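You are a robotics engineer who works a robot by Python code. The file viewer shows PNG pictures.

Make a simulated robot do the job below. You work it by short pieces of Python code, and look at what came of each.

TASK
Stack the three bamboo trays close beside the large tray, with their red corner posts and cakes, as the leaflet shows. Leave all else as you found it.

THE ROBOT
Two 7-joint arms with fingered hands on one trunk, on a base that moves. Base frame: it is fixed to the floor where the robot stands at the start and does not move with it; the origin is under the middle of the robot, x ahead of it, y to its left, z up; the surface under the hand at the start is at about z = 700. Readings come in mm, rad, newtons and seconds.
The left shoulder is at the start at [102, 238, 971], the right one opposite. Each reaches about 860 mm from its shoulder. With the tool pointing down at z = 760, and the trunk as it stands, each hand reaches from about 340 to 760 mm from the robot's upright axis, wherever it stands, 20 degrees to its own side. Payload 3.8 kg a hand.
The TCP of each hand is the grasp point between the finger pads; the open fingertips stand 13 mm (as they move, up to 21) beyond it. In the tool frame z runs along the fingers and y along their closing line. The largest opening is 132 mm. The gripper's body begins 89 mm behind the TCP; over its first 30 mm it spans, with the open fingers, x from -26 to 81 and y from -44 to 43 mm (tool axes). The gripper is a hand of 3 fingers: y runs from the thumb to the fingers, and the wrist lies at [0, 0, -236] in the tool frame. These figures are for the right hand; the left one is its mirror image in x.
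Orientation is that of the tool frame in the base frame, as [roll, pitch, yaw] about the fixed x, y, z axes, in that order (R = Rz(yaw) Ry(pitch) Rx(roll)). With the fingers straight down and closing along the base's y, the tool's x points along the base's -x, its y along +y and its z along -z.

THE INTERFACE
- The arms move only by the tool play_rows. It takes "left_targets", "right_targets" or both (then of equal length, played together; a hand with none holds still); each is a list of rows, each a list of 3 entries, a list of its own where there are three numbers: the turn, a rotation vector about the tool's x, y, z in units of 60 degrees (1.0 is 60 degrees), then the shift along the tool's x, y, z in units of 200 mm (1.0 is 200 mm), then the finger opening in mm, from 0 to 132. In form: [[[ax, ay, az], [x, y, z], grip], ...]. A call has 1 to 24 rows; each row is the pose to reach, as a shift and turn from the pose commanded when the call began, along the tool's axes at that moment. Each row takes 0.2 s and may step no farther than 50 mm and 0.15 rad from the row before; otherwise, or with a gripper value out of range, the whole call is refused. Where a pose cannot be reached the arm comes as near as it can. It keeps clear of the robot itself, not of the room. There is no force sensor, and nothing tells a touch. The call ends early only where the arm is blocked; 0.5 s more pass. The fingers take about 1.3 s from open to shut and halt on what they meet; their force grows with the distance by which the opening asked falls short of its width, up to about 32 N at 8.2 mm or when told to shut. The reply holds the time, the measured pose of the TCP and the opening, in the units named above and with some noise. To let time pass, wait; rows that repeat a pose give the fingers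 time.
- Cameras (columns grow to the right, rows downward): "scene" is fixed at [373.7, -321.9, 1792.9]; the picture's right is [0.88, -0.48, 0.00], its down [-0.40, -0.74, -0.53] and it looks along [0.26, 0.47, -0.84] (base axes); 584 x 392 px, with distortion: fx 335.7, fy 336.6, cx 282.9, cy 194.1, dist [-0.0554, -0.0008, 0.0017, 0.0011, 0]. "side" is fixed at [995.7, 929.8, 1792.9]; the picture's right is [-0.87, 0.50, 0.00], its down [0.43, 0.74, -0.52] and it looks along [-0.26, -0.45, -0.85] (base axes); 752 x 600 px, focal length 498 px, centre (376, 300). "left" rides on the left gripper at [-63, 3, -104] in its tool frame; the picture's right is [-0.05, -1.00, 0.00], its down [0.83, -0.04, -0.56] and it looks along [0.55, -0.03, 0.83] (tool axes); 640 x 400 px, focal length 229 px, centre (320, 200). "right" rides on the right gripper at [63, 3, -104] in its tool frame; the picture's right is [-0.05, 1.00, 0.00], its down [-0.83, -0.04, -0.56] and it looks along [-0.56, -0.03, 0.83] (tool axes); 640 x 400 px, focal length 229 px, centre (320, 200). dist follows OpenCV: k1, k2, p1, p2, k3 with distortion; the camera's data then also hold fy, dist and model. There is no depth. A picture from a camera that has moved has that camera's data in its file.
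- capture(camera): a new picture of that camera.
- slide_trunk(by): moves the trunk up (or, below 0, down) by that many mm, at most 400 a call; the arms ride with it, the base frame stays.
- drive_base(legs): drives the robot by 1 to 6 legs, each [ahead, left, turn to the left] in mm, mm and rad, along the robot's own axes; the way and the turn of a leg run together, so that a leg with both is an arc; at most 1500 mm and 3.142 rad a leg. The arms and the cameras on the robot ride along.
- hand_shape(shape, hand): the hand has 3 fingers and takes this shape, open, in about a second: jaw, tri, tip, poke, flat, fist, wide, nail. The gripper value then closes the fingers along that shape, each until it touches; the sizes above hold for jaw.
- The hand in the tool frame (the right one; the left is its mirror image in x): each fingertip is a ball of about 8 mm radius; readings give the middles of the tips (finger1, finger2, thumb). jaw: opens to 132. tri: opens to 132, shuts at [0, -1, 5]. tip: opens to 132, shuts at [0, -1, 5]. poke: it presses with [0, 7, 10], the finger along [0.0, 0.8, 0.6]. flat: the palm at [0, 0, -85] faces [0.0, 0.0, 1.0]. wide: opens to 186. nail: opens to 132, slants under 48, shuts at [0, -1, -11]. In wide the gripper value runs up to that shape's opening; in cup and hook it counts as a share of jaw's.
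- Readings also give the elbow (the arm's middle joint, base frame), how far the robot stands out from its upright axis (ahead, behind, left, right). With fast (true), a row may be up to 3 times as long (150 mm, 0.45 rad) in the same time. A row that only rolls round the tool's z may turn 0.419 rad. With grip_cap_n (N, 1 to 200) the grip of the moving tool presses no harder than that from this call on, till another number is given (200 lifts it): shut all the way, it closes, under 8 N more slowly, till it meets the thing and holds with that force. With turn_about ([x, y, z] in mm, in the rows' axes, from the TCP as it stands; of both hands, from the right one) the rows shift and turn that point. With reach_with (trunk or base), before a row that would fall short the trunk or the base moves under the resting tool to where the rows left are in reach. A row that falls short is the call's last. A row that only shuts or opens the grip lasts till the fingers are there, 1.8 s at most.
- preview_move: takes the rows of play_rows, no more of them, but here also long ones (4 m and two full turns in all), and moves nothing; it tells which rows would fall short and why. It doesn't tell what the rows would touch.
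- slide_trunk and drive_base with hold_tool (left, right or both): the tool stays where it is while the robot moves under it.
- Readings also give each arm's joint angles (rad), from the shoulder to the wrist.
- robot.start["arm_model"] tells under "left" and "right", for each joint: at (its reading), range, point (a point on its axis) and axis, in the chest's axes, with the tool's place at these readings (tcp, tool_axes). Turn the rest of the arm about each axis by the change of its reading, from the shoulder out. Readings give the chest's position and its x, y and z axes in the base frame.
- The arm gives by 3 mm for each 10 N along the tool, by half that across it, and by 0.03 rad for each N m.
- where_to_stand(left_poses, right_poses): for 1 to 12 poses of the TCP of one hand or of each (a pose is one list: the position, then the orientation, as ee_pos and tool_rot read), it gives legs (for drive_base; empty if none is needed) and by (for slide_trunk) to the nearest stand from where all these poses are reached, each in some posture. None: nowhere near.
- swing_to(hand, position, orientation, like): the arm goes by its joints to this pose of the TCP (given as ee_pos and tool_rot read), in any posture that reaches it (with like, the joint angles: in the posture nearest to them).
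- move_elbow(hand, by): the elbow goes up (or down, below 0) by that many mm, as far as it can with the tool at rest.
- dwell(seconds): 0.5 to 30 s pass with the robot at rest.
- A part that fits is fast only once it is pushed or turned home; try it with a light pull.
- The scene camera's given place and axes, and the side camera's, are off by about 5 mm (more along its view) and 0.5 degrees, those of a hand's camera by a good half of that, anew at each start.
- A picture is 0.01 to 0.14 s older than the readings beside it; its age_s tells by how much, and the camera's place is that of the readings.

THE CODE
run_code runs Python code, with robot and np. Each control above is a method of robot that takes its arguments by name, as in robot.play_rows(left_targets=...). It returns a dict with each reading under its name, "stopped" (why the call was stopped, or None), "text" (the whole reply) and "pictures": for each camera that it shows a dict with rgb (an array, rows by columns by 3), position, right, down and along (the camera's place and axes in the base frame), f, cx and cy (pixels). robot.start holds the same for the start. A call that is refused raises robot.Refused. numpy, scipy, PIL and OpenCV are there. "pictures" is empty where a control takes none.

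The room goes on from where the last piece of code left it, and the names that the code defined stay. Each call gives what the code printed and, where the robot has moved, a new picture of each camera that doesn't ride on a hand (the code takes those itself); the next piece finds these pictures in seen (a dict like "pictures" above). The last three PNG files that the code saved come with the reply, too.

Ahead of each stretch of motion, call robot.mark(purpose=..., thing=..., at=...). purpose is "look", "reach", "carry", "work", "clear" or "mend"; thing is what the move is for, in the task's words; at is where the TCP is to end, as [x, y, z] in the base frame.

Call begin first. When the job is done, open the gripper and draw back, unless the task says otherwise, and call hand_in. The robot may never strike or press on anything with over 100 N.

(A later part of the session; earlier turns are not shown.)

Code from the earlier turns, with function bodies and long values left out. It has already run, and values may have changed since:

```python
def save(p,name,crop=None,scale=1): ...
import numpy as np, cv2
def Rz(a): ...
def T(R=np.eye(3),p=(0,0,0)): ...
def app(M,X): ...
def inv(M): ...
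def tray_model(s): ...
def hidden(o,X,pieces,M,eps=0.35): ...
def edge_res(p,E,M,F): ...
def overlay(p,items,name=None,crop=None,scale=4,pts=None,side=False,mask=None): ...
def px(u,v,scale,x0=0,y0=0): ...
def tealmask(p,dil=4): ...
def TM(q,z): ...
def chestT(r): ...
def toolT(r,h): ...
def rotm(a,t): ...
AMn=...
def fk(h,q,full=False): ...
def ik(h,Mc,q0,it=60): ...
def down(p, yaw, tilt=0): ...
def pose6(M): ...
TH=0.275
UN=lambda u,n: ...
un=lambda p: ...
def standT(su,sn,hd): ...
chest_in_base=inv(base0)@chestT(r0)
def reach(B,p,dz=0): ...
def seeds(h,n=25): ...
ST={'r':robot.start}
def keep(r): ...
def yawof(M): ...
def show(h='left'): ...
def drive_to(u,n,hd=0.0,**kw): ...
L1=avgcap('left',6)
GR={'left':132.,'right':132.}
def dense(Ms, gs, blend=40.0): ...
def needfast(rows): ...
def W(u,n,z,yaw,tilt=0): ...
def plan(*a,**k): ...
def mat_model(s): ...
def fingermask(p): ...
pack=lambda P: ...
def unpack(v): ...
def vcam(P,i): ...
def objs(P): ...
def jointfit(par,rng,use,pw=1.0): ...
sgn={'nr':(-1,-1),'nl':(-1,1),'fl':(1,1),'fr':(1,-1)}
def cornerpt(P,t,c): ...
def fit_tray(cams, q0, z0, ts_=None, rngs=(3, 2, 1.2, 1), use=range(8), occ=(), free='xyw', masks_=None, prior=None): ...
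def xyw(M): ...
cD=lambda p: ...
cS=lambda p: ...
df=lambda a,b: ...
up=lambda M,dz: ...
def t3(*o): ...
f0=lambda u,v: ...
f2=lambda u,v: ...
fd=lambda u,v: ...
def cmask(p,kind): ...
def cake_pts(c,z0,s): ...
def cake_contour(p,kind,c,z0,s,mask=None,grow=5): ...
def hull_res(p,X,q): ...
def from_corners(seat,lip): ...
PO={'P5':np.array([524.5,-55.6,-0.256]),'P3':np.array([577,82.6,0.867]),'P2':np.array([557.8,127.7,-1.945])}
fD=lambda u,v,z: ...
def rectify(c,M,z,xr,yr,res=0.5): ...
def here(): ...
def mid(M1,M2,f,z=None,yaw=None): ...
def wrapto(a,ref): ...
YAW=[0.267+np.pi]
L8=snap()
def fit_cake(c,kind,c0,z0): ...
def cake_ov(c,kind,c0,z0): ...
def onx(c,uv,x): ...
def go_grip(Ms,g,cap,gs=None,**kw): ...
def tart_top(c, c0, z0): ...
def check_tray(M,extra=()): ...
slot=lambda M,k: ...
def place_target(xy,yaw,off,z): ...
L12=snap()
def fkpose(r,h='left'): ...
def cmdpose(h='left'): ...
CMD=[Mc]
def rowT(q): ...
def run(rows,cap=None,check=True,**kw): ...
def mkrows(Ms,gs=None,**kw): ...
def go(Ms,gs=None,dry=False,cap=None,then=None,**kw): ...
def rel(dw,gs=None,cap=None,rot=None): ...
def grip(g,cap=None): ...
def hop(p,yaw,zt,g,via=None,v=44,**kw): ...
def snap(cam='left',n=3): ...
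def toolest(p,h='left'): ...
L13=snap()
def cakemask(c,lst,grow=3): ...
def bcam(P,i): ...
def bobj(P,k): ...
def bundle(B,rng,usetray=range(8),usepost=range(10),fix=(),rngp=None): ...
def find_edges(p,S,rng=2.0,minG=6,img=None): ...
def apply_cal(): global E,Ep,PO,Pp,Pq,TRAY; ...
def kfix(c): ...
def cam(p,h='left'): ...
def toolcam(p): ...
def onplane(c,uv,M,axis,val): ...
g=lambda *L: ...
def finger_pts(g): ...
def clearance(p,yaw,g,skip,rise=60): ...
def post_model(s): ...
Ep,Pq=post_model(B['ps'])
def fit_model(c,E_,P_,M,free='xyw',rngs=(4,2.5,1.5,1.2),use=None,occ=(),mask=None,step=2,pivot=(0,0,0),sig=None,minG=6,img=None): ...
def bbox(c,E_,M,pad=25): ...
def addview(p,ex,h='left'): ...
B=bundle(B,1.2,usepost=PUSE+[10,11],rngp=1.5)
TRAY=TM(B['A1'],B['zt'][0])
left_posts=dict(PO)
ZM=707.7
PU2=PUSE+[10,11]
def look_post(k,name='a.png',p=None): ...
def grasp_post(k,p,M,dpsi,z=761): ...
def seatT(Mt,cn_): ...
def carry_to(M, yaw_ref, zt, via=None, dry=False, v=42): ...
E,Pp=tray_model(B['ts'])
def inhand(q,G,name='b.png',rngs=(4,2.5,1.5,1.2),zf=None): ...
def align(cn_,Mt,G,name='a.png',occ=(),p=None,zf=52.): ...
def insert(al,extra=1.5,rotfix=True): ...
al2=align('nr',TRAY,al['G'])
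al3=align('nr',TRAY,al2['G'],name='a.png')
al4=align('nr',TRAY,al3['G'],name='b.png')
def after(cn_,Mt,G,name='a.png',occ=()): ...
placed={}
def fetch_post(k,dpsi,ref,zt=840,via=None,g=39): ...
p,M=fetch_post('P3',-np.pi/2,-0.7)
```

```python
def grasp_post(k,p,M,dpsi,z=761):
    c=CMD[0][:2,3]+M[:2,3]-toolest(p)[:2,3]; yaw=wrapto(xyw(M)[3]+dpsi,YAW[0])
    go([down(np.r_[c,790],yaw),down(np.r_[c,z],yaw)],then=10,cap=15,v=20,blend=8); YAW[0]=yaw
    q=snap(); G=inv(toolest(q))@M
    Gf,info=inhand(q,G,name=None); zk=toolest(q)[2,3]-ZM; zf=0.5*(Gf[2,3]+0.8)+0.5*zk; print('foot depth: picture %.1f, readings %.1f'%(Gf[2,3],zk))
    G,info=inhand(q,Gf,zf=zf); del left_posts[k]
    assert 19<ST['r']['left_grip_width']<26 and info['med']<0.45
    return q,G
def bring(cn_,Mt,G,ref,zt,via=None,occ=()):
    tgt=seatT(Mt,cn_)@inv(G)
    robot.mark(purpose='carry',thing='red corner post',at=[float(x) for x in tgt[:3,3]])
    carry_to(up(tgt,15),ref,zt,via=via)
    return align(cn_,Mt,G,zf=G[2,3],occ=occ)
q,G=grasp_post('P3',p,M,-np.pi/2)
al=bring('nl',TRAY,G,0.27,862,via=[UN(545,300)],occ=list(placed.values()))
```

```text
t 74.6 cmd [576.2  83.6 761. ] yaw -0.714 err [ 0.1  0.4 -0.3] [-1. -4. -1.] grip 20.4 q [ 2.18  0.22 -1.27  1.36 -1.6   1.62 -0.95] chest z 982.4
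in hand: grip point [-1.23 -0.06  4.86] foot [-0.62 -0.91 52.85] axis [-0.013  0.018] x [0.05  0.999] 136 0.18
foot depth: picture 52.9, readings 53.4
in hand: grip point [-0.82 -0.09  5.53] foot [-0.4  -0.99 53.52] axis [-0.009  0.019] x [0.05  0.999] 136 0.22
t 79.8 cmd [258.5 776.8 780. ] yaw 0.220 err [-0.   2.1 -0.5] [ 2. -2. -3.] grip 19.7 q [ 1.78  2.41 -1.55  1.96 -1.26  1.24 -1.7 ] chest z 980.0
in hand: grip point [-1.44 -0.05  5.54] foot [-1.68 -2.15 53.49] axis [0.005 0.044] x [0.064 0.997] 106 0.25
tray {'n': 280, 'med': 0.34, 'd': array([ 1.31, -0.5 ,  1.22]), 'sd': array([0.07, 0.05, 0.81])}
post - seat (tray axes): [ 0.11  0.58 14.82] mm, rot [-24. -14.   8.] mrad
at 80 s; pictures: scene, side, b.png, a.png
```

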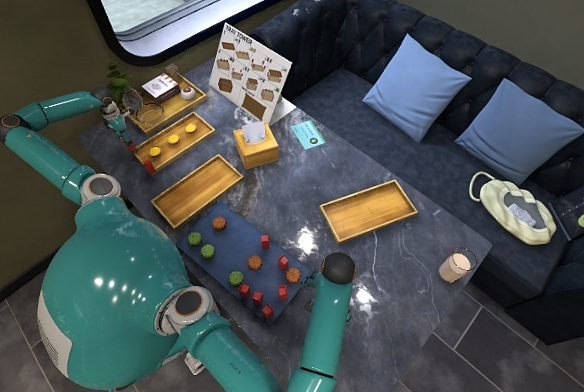

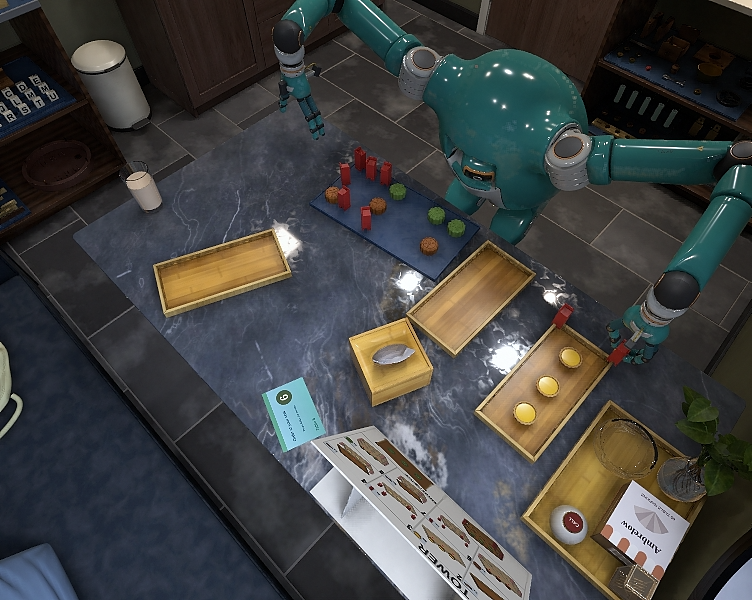

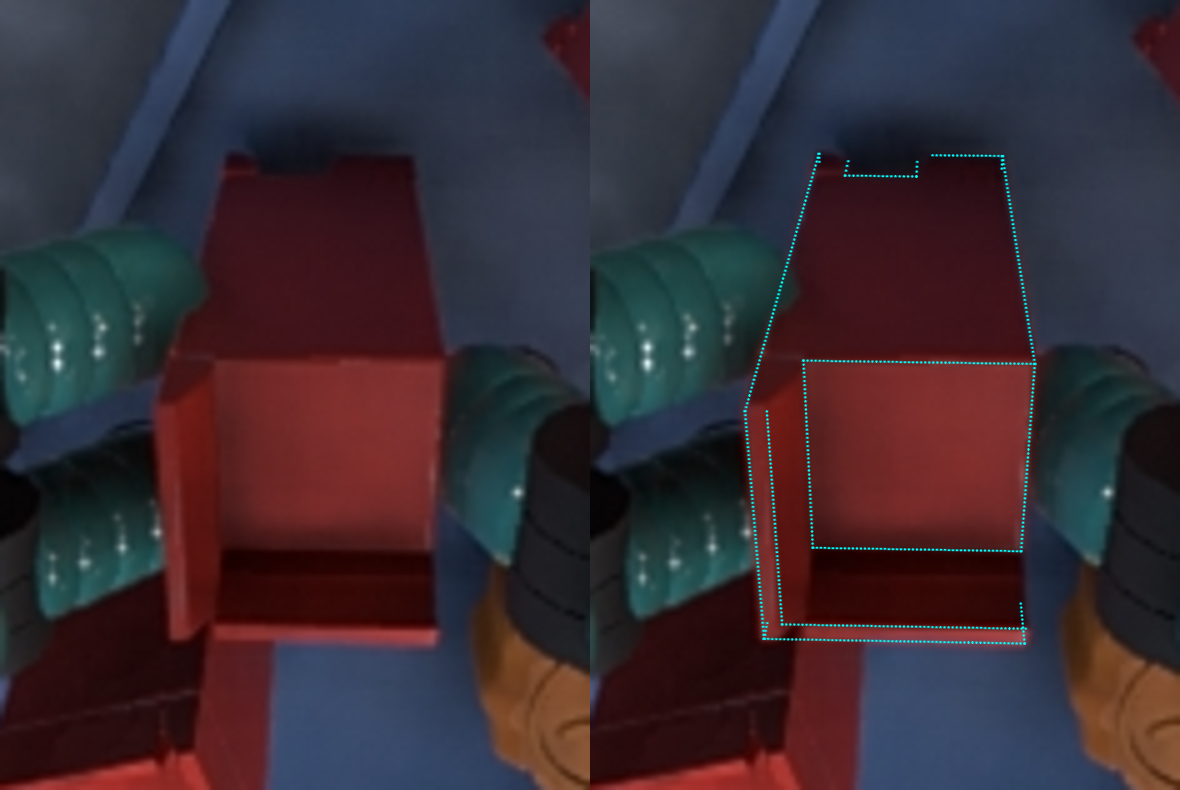

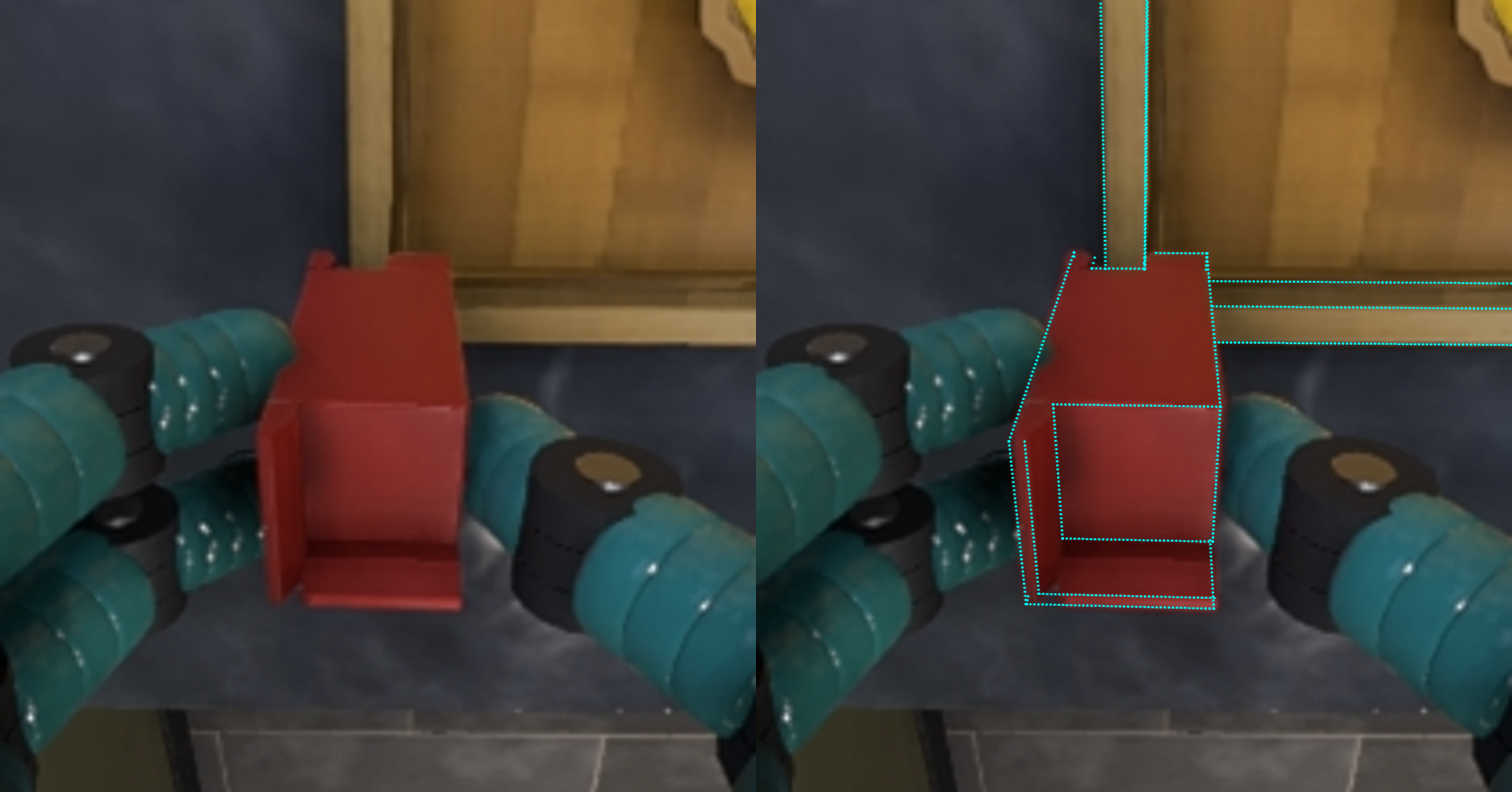

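```python
def tight(p):
    im=p['rgb'].astype(float); r,g,b=im[...,0],im[...,1],im[...,2]
    m=((g>r*1.35+4)&(g>b*0.8)&(b>g*0.7)).astype(np.uint8); m=cv2.morphologyEx(m,cv2.MORPH_OPEN,np.ones((3,3),np.uint8))
    return cv2.dilate(m,np.ones((5,5),np.uint8))>0
def inhand(q,G,name='b.png',rngs=(4,3,2.5,1.5,1.2),zf=None):
    tc=toolcam(q); m=tight(q)
    G2,info=fit_model(tc,Ep,Pq,G,'xyzrpw',use=PU2,pivot=(0,0,48),sig=[3,3,2,50,50,80],rngs=rngs,mask=m,step=1.5); z0=G2[2,3]
    if zf is not None:   # slide along the line of sight to the wanted depth, keeping the fitted turn
        o=tc['position']; f=G2[:3,3]; G2=G2.copy(); G2[:3,3]=o+(f-o)*(zf-o[2])/(f[2]-o[2])
    print('in hand: grip point',app(G2,[0,0,48]).round(2),'foot',G2[:3,3].round(2),'(free depth %.1f)'%z0,'axis',G2[:2,2].round(3),'x',G2[:2,0].round(3),info['n'],info['med'])
    if name: overlay(tc,[(Ep,Pq,G2)],name,crop=bbox(tc,Ep,G2,30),scale=5,side=True)
    return G2,info
inhand(q,G,name=None)
al=align('nl',TRAY,G,p=al['p'],zf=53.3,occ=list(placed.values()))
overlay(toolcam(al['p']),[(E,Pp,al['Tt']),(Ep,Pq,al['G'])],'b.png',crop=(280,115,355,235),scale=9,side=True)
```

```text
in hand: grip point [-1.2  -0.04  4.91] foot [-0.59 -1.   52.89] (free depth 52.9) axis [-0.013  0.02 ] x [0.052 0.998] 231 0.19
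in hand: grip point [-1.92 -0.06  5.32] foot [-1.76 -1.47 53.3 ] (free depth 52.2) axis [-0.003  0.029] x [0.049 0.998] 205 0.22
tray {'n': 280, 'med': 0.34, 'd': array([ 1.31, -0.5 ,  1.22]), 'sd': array([0.07, 0.05, 0.81])}
post - seat (tray axes): [ 0.25  1.19 15.02] mm, rot [-10.  -7.  -6.] mrad
at 80 s; pictures: a.png, b.png
```

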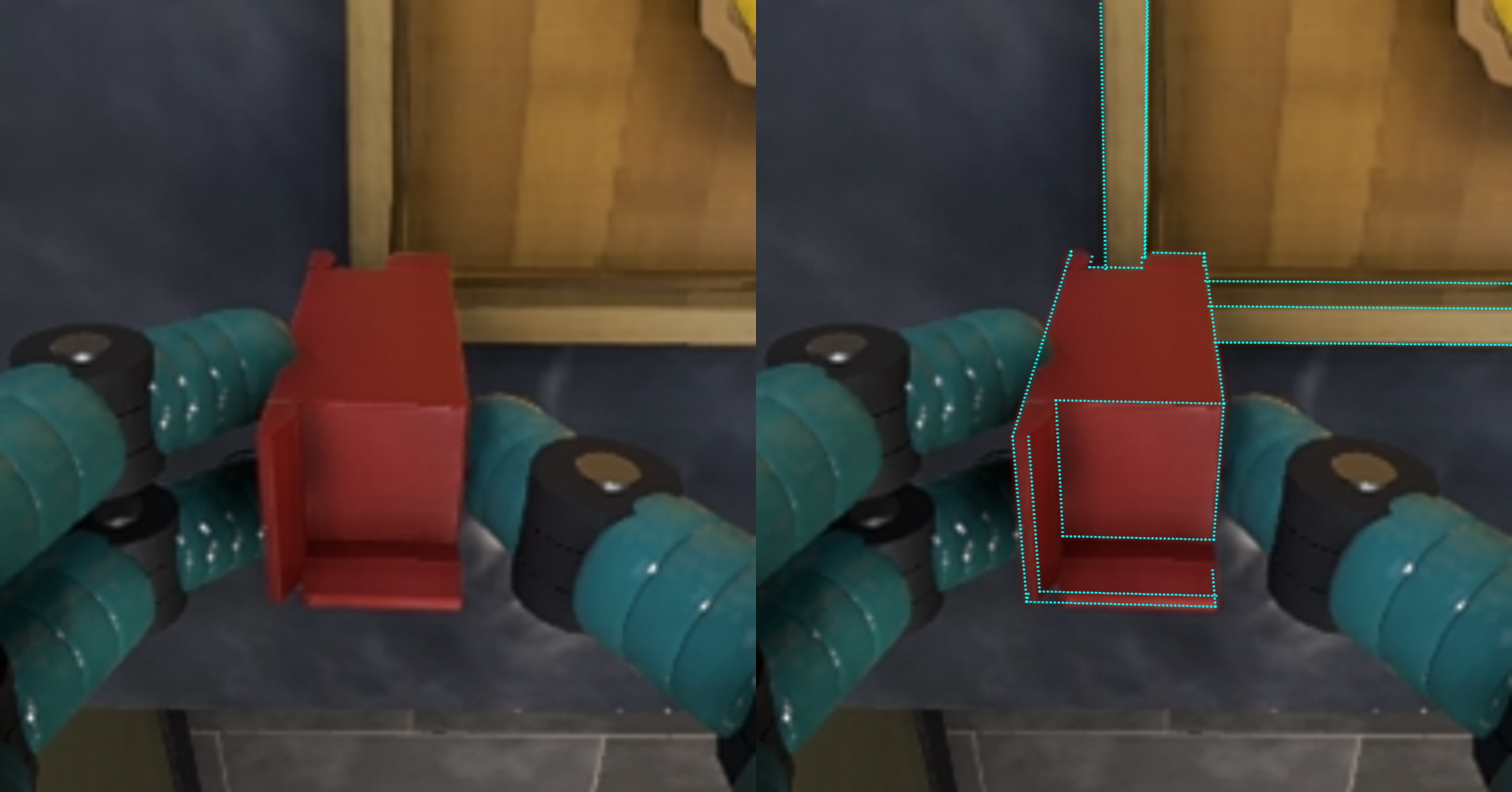

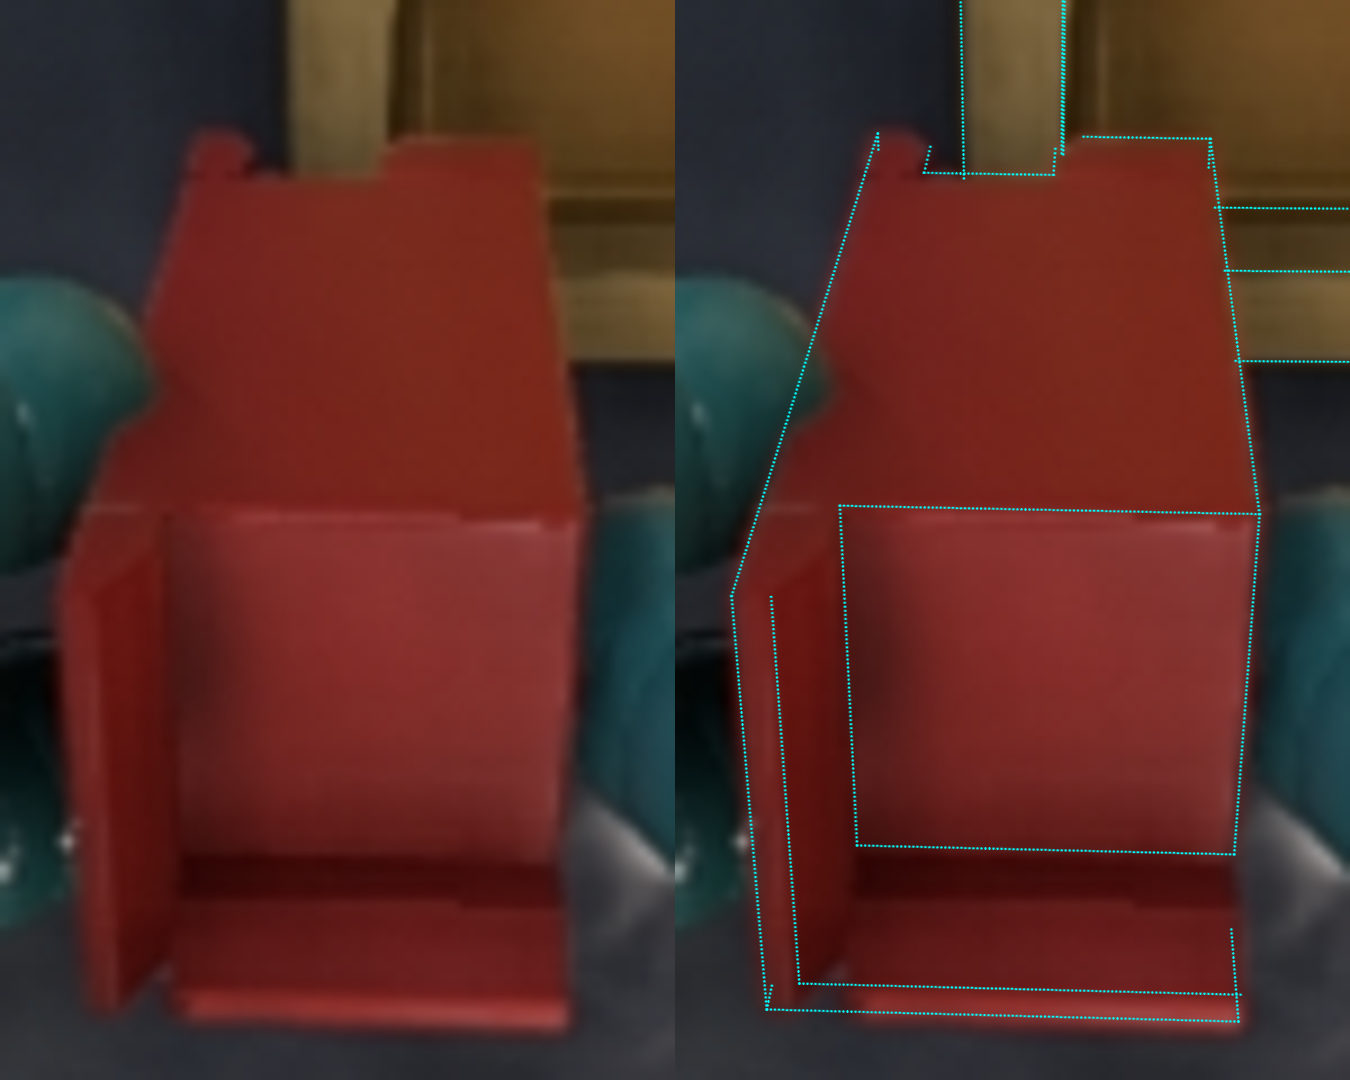

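```python
def seat_release(al,cn_,Mt,key,extra=1.0):
    occ=list(placed.values())
    al=dict(al); al['err']=al['err']-np.r_[np.array(sgn[cn_])*0.15,0]
    insert(al,extra=extra)
    a2=align(cn_,Mt,al['G'],zf=al['G'][2,3],occ=occ,name='b.png')
    z1=inhand(al['p'],al['G'],name=None)[0][2,3]; z2=inhand(a2['p'],a2['G'],name=None)[0][2,3]
    ok=a2['err'][2]<0.6 and abs(z1-z2)<1.8 and np.abs(a2['err'][:2]).max()<1.6 and np.abs(a2['rot']).max()<0.05
    if not ok: print('NOT SURE'); return a2
    robot.mark(purpose='clear',thing='red corner post',at=[float(x) for x in CMD[0][:3,3]])
    grip(42); placed[key],_=after(cn_,Mt,a2['G'],occ=occ); return a2
a2=seat_release(al,'nl',TRAY,'nl1')
```

```text
t 80.9 cmd [258.4 775.7 764. ] yaw 0.226 err [ 1.1 -1.5  1.2] [ 2. -1. -2.] grip 19.7 q [ 1.77  2.4  -1.59  1.97 -1.28  1.18 -1.68] chest z 980.1
in hand: grip point [-1.78 -0.02  5.32] foot [-1.1  -1.29 53.3 ] (free depth 52.1) axis [-0.014  0.026] x [0.046 0.999] 206 0.16
tray {'n': 276, 'med': 0.26, 'd': array([ 0.95, -1.31,  3.08]), 'sd': array([0.09, 0.05, 0.88])}
post - seat (tray axes): [-0.37 -0.7   0.01] mm, rot [-5.  4. -3.] mrad
in hand: grip point [-2.34 -0.03  4.23] foot [-2.18 -1.44 52.21] (free depth 52.2) axis [-0.003  0.029] x [0.049 0.998] 205 0.22
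in hand: grip point [-2.25  0.01  4.12] foot [-1.57 -1.26 52.1 ] (free depth 52.1) axis [-0.014  0.026] x [0.046 0.999] 206 0.16
t 82.0 cmd [258.4 775.7 764. ] yaw 0.226 err [ 0.2  0.4 -0.9] [ 2. -1. -2.] grip 41.0 q [ 1.77  2.4  -1.59  1.97 -1.28  1.18 -1.68] chest z 980.0
released post - seat [-0.03 -0.57  0.23] yaw 0.000 130 0.23 tray shift [ 1.2  -0.35  1.99]
at 82 s; pictures: scene, side, b.png, a.png
```

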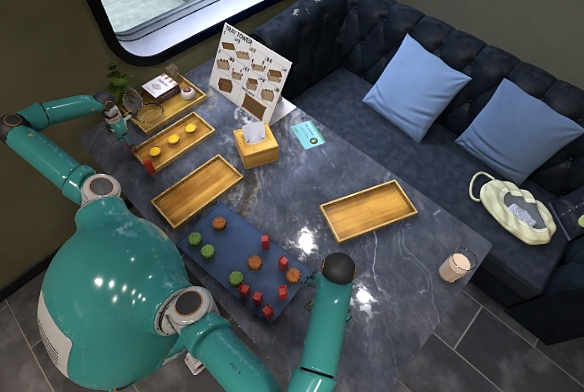

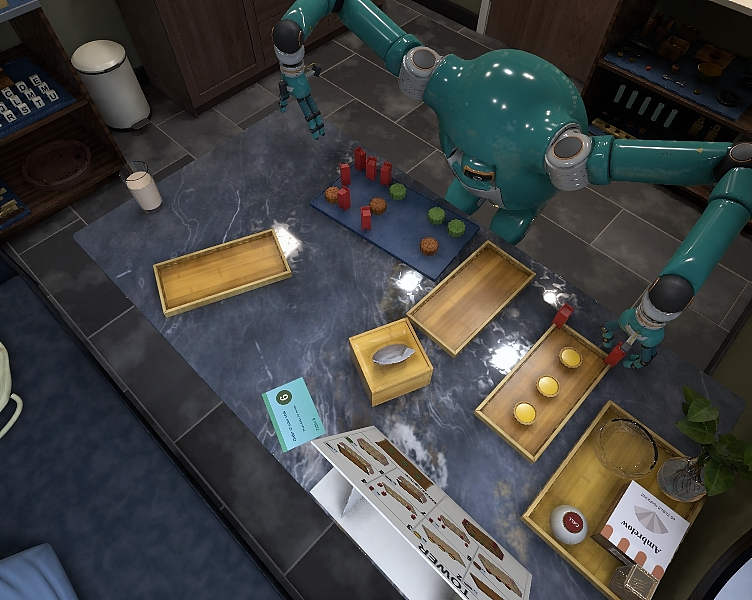

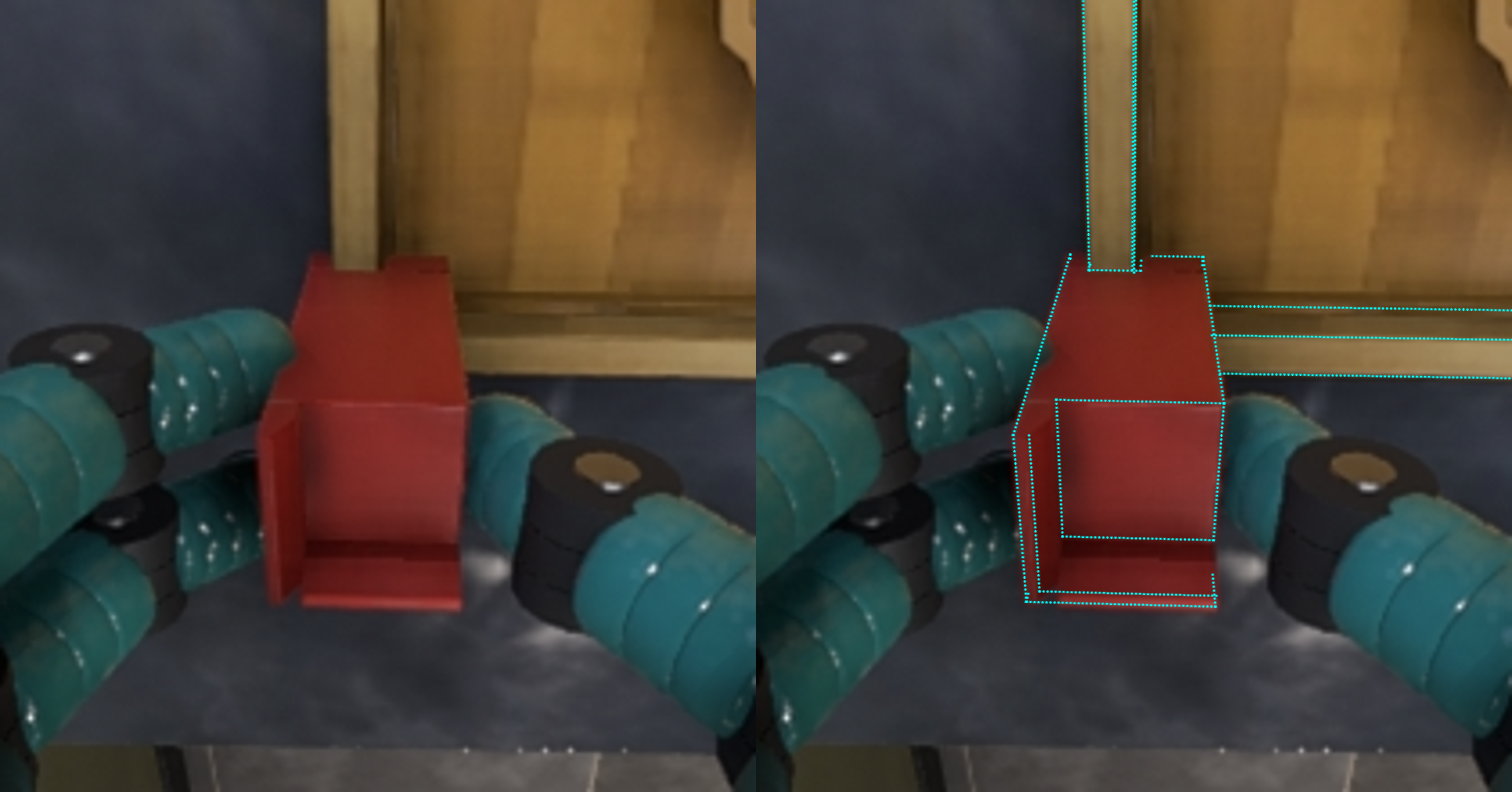

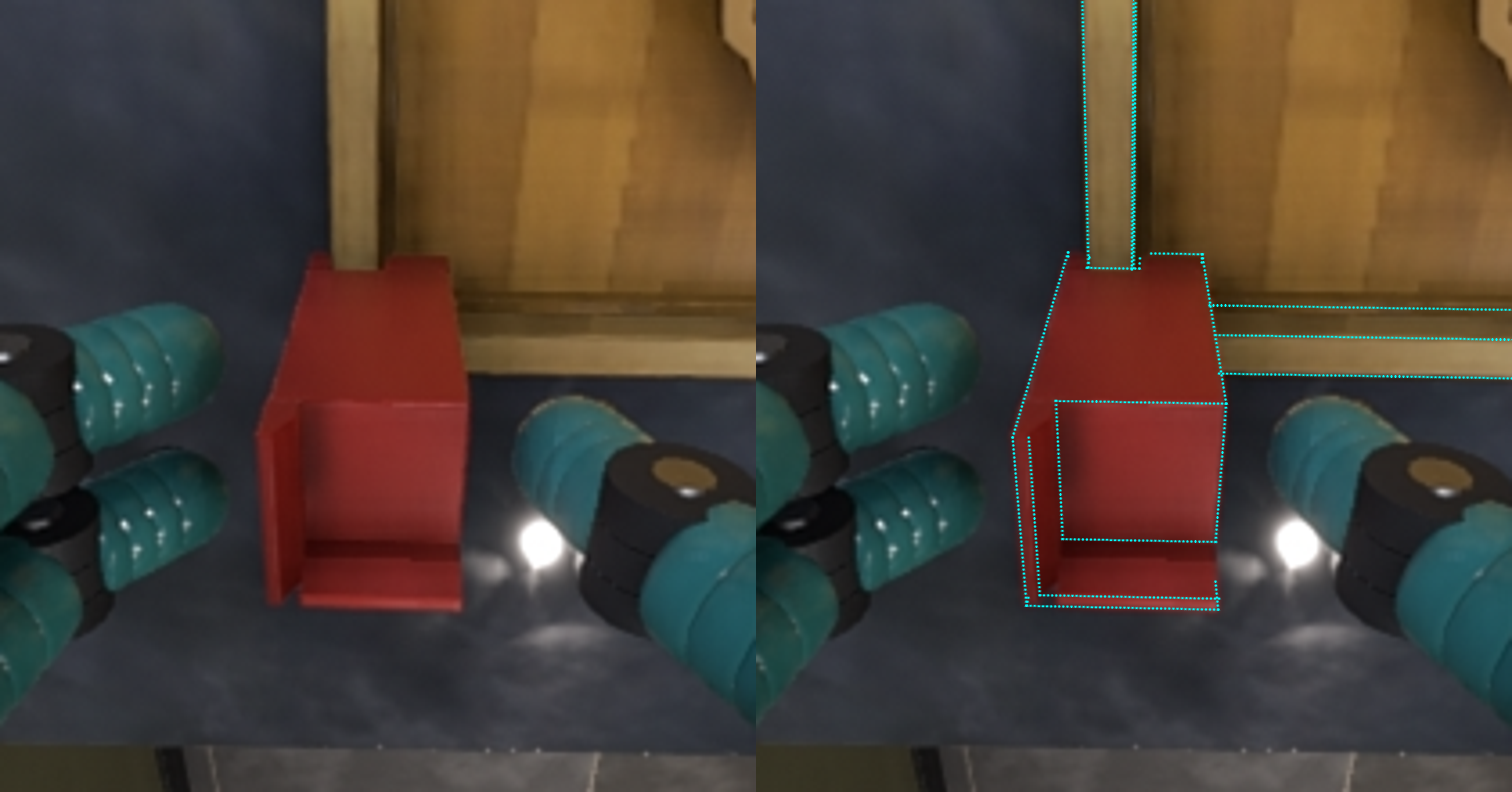

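```python
TU=T(Rz(TH))
for nm,p,pts in [('L12',L12,[px(150,0,2.4),px(235,200,2.4),px(295,420,2.4),px(200,445,2.4),px(185,545,2.4)]),('L13',L13,[px(50,190,1.5),px(75,290,1.5),px(30,480,1.5)]),('L8',L8,[px(0,390,2.4),px(130,490,2.4),px(200,580,2.4)])]:
    for nn in (102,40):
        print(nm,nn,onplane(cam(p),pts,TU,1,nn)[:,[0,2]].round().tolist())
save(L12,'a.png',scale=2); save(L1,'b.png',crop=(300,200,640,400),scale=4)
def emu(u,n,Ms,hd=0):
    b=ST['r']['robot x, y, heading']; Bn=T(Rz(b[2]),[b[0],b[1],0]); Bt=T(Rz(TH+hd),np.r_[UN(u,n),0])
    out=[]
    for M in Ms:
        Ch=Bt@T(chest_in_base[:3,:3],[59.7,0,978.5]); sh=app(Ch,AMn['left']['pt'][1]); 
        q,e=ik('left',inv(Ch)@M,[1.8,1.0,-1.2,1.5,-1.5,1.5,0.5],150); out.append((round(np.linalg.norm(app(M,[0,0,-236])-sh)),round(e,3),q.round(2).tolist()))
    return out
for st in [(175,165),(165,190)]:
    print(st); [print('  ',o) for o in emu(*st,[down(seatT(TRAY,'fr')[:3,3]+[0,0,53],3.41),down(seatT(TRAY,'fl')[:3,3]+[0,0,53],3.41),down(np.r_[PO['P2'][:2],761],1.2),down(np.r_[B['B'][:2],708],3.41)])]
```

```text
L12 102 [[346.0, 802.0], [831.0, 1358.0], [468.0, 939.0], [474.0, 935.0], [462.0, 921.0]]
L12 40 [[600.0, 1105.0], [-497.0, -152.0], [323.0, 796.0], [310.0, 804.0], [337.0, 836.0]]
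L13 102 [[576.0, 935.0], [488.0, 861.0], [462.0, 834.0]]
L13 40 [[123.0, 582.0], [307.0, 738.0], [362.0, 796.0]]
L8 102 [[537.0, 892.0], [505.0, 872.0], [552.0, 901.0]]
L8 40 [[850.0, 1093.0], [2566.0, 2169.0], [1.0, 582.0]]
(175, 165)
   (513, np.float64(0.0), [1.86, 1.38, -1.18, 1.41, -1.5, 1.57, 2.04])
   (568, np.float64(0.0), [1.8, 1.46, -1.17, 1.05, -1.48, 1.57, 1.6])
   (521, np.float64(0.0), [2.21, 0.16, -1.26, 1.39, -1.59, 1.63, 1.06])
   (275, np.float64(0.036), [1.23, 0.96, -0.54, 2.4, -1.81, 2.01, 3.0])
(165, 190)
   (517, np.float64(0.0), [1.88, 1.32, -1.19, 1.39, -1.51, 1.58, 2.09])
   (565, np.float64(0.0), [1.82, 1.42, -1.18, 1.08, -1.49, 1.57, 1.66])
   (548, np.float64(0.001), [2.23, 0.07, -1.26, 1.23, -1.6, 1.62, 0.99])
   (292, np.float64(0.057), [1.29, 0.89, -0.6, 2.34, -1.84, 2.01, 3.0])
at 82 s; pictures: a.png, b.png
```

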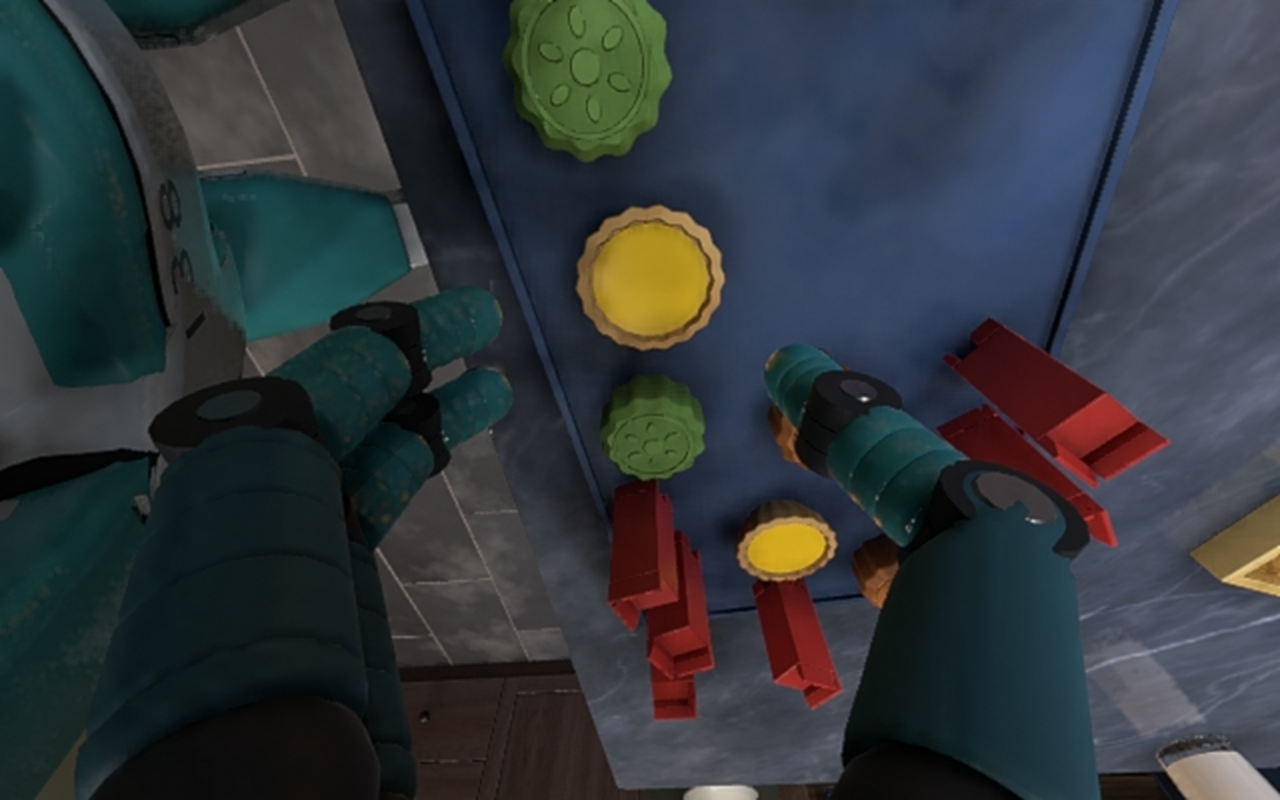

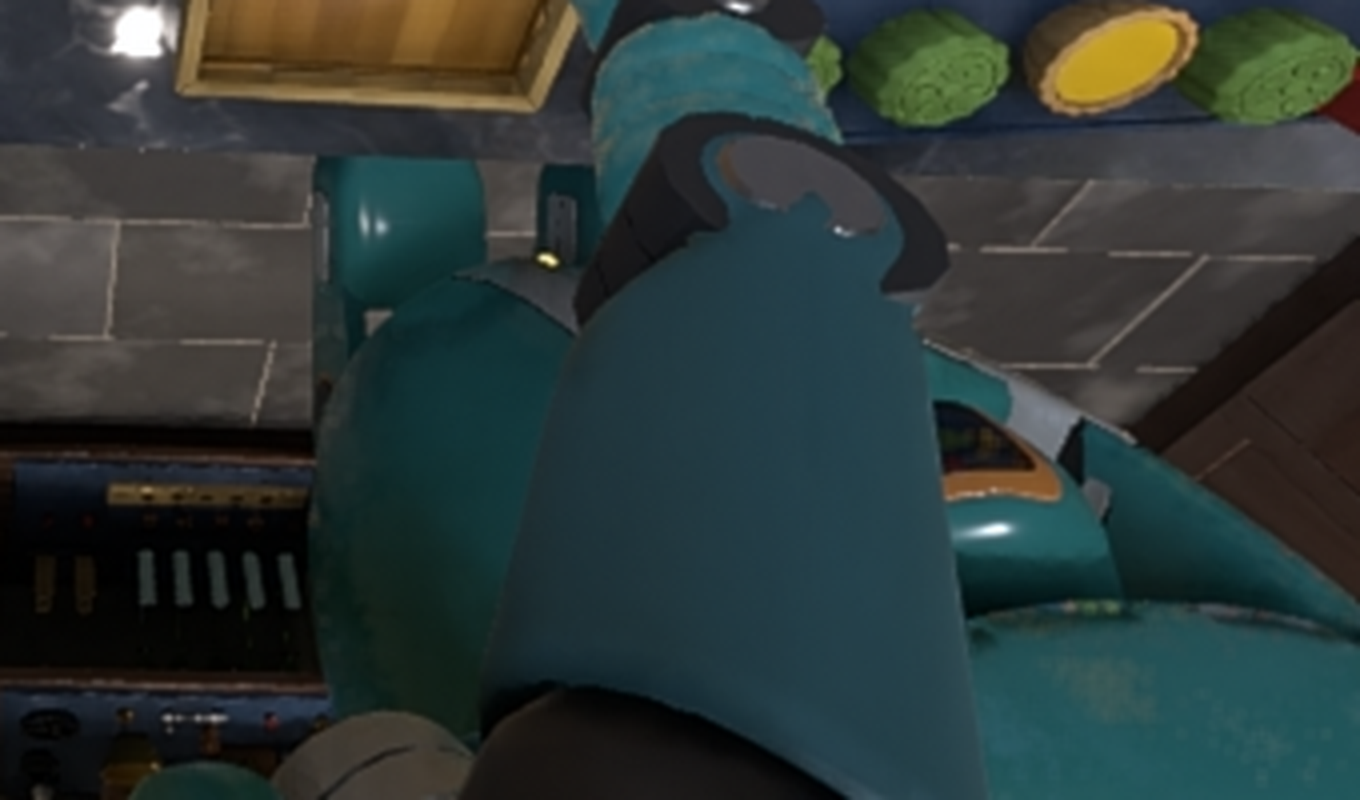

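```python
def carry_to(M,yaw_ref,zt,via=None,dry=False,v=42,hold=1):
    y0=YAW[0]; yaw=wrapto(yawof(M),yaw_ref); p0=CMD[0][:3,3]; p=M[:3,3]; tilt=inv(down(p,yaw))@M
    pts=[np.r_[p0[:2],zt]]+[np.r_[w[:2],zt if len(w)<3 else w[2]] for w in (via or [])]+[np.r_[p[:2],zt]]
    sl=np.r_[0,np.cumsum([np.linalg.norm(pts[i+1]-pts[i])+1e-6 for i in range(len(pts)-1)])]; Ms=[]
    for i in range(len(pts)-1):
        nsub=int(abs(yaw-y0)*(sl[i+1]-sl[i])/sl[-1]/2.5)+1
        for j in range(nsub):
            f=(sl[i]+(sl[i+1]-sl[i])*j/nsub)/sl[-1]; Ms.append(down(pts[i]+(pts[i+1]-pts[i])*j/nsub,y0+(yaw-y0)*f))
    Ms.append(down(pts[-1],yaw)@tilt)
    if zt-p0[2]<2: Ms=Ms[1:]
    if zt-p[2]>2: Ms.append(M)
    rows=mkrows(Ms,GR['left'],v=v,blend=35)
    if len(rows)+hold>24: rows=mkrows(Ms,GR['left'],N=24-hold,blend=35)
    rows+=[rows[-1]]*hold
    if dry: print(len(rows),needfast(rows),robot.preview_move(left_targets=rows)['text']); return
    r=run(rows); YAW[0]=yaw; return r
def step_base(u,n):
    r=drive_to(u,n); CMD[0]=cmdpose(); YAW[0]=wrapto(yawof(CMD[0]),YAW[0]); print('cmd',CMD[0][:3,3],'read',here()[:3,3]); return r
def baseun(): return un(ST['r']['robot x, y, heading'])
p,M=fetch_post('P4',-np.pi/2,0.3,via=[UN(530,300)])
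```

```text
t 86.8 cmd [572.7  28.  802. ] yaw 0.310 err [ 0.5  0.6 -0.5] [ 1.  3. -5.] grip 38.7 q [ 2.36  0.07 -1.28  1.14 -1.48  1.62  0.04] chest z 976.3
P4 [571.086  28.022 706.656   1.904] {'n': 136, 'med': 0.32, 'd': array([ 0.55,  1.56, -1.04, 22.96]), 'sd': array([0.04, 0.14, 0.33, 5.13])}
clearance (19.5, 'b3')
at 87 s; pictures: scene, side, a.png
```

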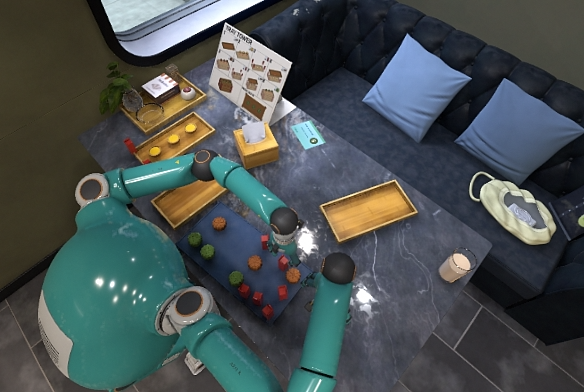

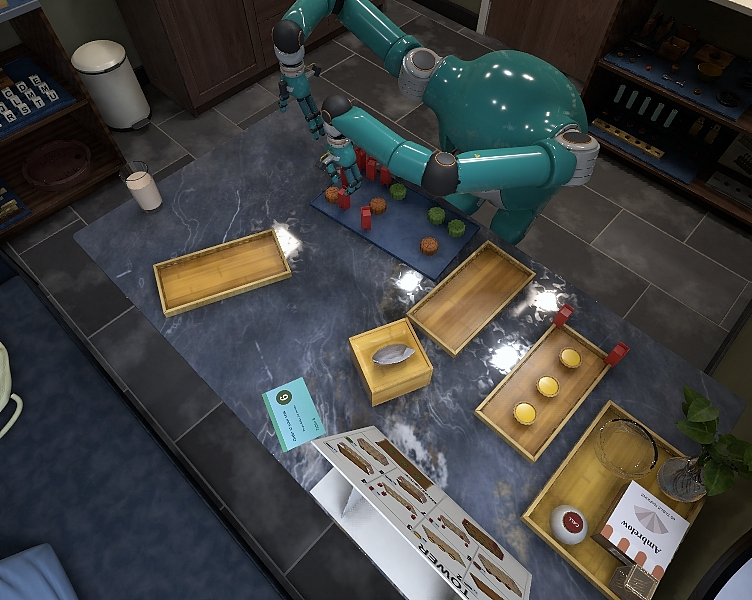

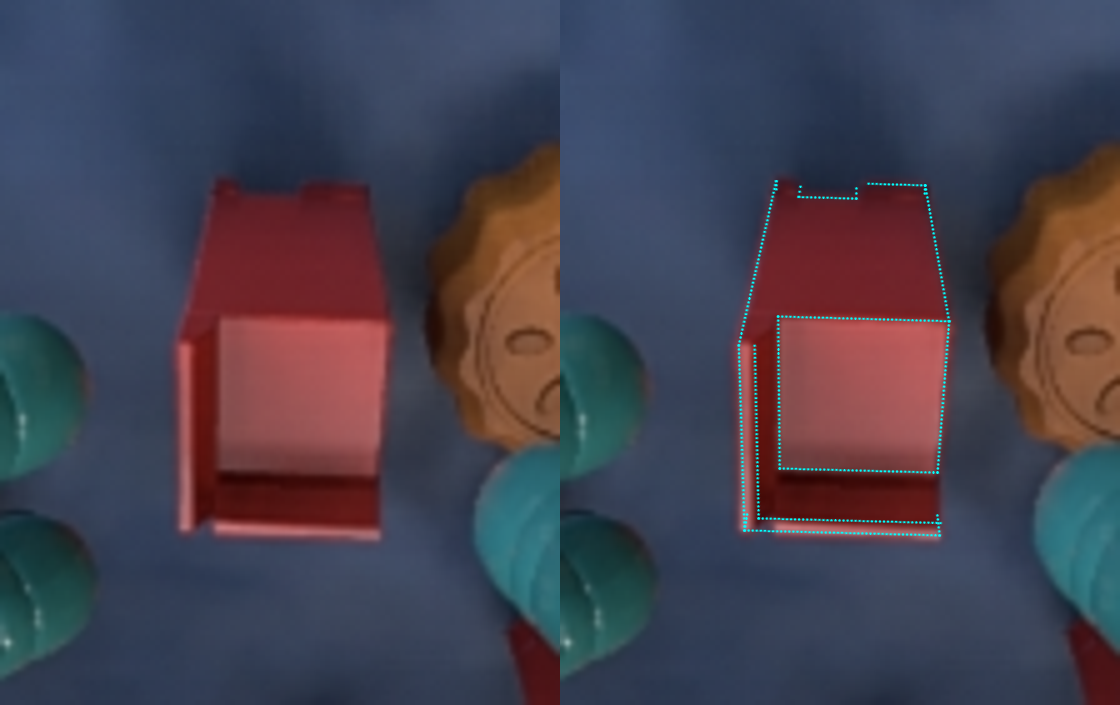

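```python
M[:2,3]=0.5*(M[:2,3]+PO['P4'][:2])
q,G=grasp_post('P4',p,M,-np.pi/2)
def bring_step(cn_,Mt,G,ref,zt,stand,via=None,occ=()):
    tgt=seatT(Mt,cn_)@inv(G); d=UN(*(np.array(stand)-baseun()))
    robot.mark(purpose='carry',thing='red corner post',at=[float(x) for x in tgt[:3,3]])
    pre=tgt.copy(); pre[:2,3]-=d; pre[2,3]=zt
    carry_to(pre,ref,zt,via=via,hold=0)
    step_base(*stand)
    rows=mkrows([T(tgt[:3,:3],np.r_[tgt[:2,3],min(zt-10,tgt[2,3]+50)]),up(tgt,15)],v=30,blend=15); run(rows+[rows[-1]]); YAW[0]=wrapto(yawof(CMD[0]),YAW[0])
    return align(cn_,Mt,G,zf=G[2,3],occ=occ)
al=bring_step('fr',TRAY,G,3.41,860,(172,172),via=[UN(640,280)],occ=list(placed.values()))
```

```text
t 89.0 cmd [571.7  27.5 761. ] yaw 0.333 err [0.6 0.3 0.6] [-1.  4. -6.] grip 21.2 q [ 2.3   0.06 -1.33  1.16 -1.52  1.57  0.08] chest z 976.3
in hand: grip point [0.34 0.17 5.13] foot [-0.16 -0.15 53.13] (free depth 53.1) axis [0.01  0.007] x [0.022 1.   ] 224 0.23
foot depth: picture 53.1, readings 53.7
in hand: grip point [0.69 0.14 5.84] foot [ 0.06 -0.26 53.83] (free depth 53.3) axis [0.013 0.008] x [0.023 1.   ] 227 0.18
t 94.3 cmd [598.7 647.  860. ] yaw -2.895 err [-0.4 -0.2 -0.7] [ 7.  2. -2.] grip 21.0 q [ 2.15  1.4  -1.34  1.35 -1.39  1.69  2.  ] chest z 978.7
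base at [172.323 169.578] 0.276
cmd [598.766 720.409 859.511] read [599.3 721.3 858.1]
t 97.0 cmd [601.3 720.1 780.3] yaw -2.895 err [ 0.9  0.4 -1.2] [-1. -3.  1.] grip 21.0 q [ 2.    1.39 -1.35  1.4  -1.43  1.51  2.01] chest z 980.4
in hand: grip point [ 0.41 -0.13  5.84] foot [ 0.29 -1.   53.83] (free depth 51.7) axis [0.003 0.018] x [0.024 1.   ] 206 0.19
tray {'n': 322, 'med': 0.36, 'd': array([-0.27, -0.08,  2.4 ]), 'sd': array([0.06, 0.05, 0.68])}
post - seat (tray axes): [ 1.24  0.86 14.32] mm, rot [  9. -13.  -1.] mrad
at 97 s; pictures: scene, side, b.png, a.png
```

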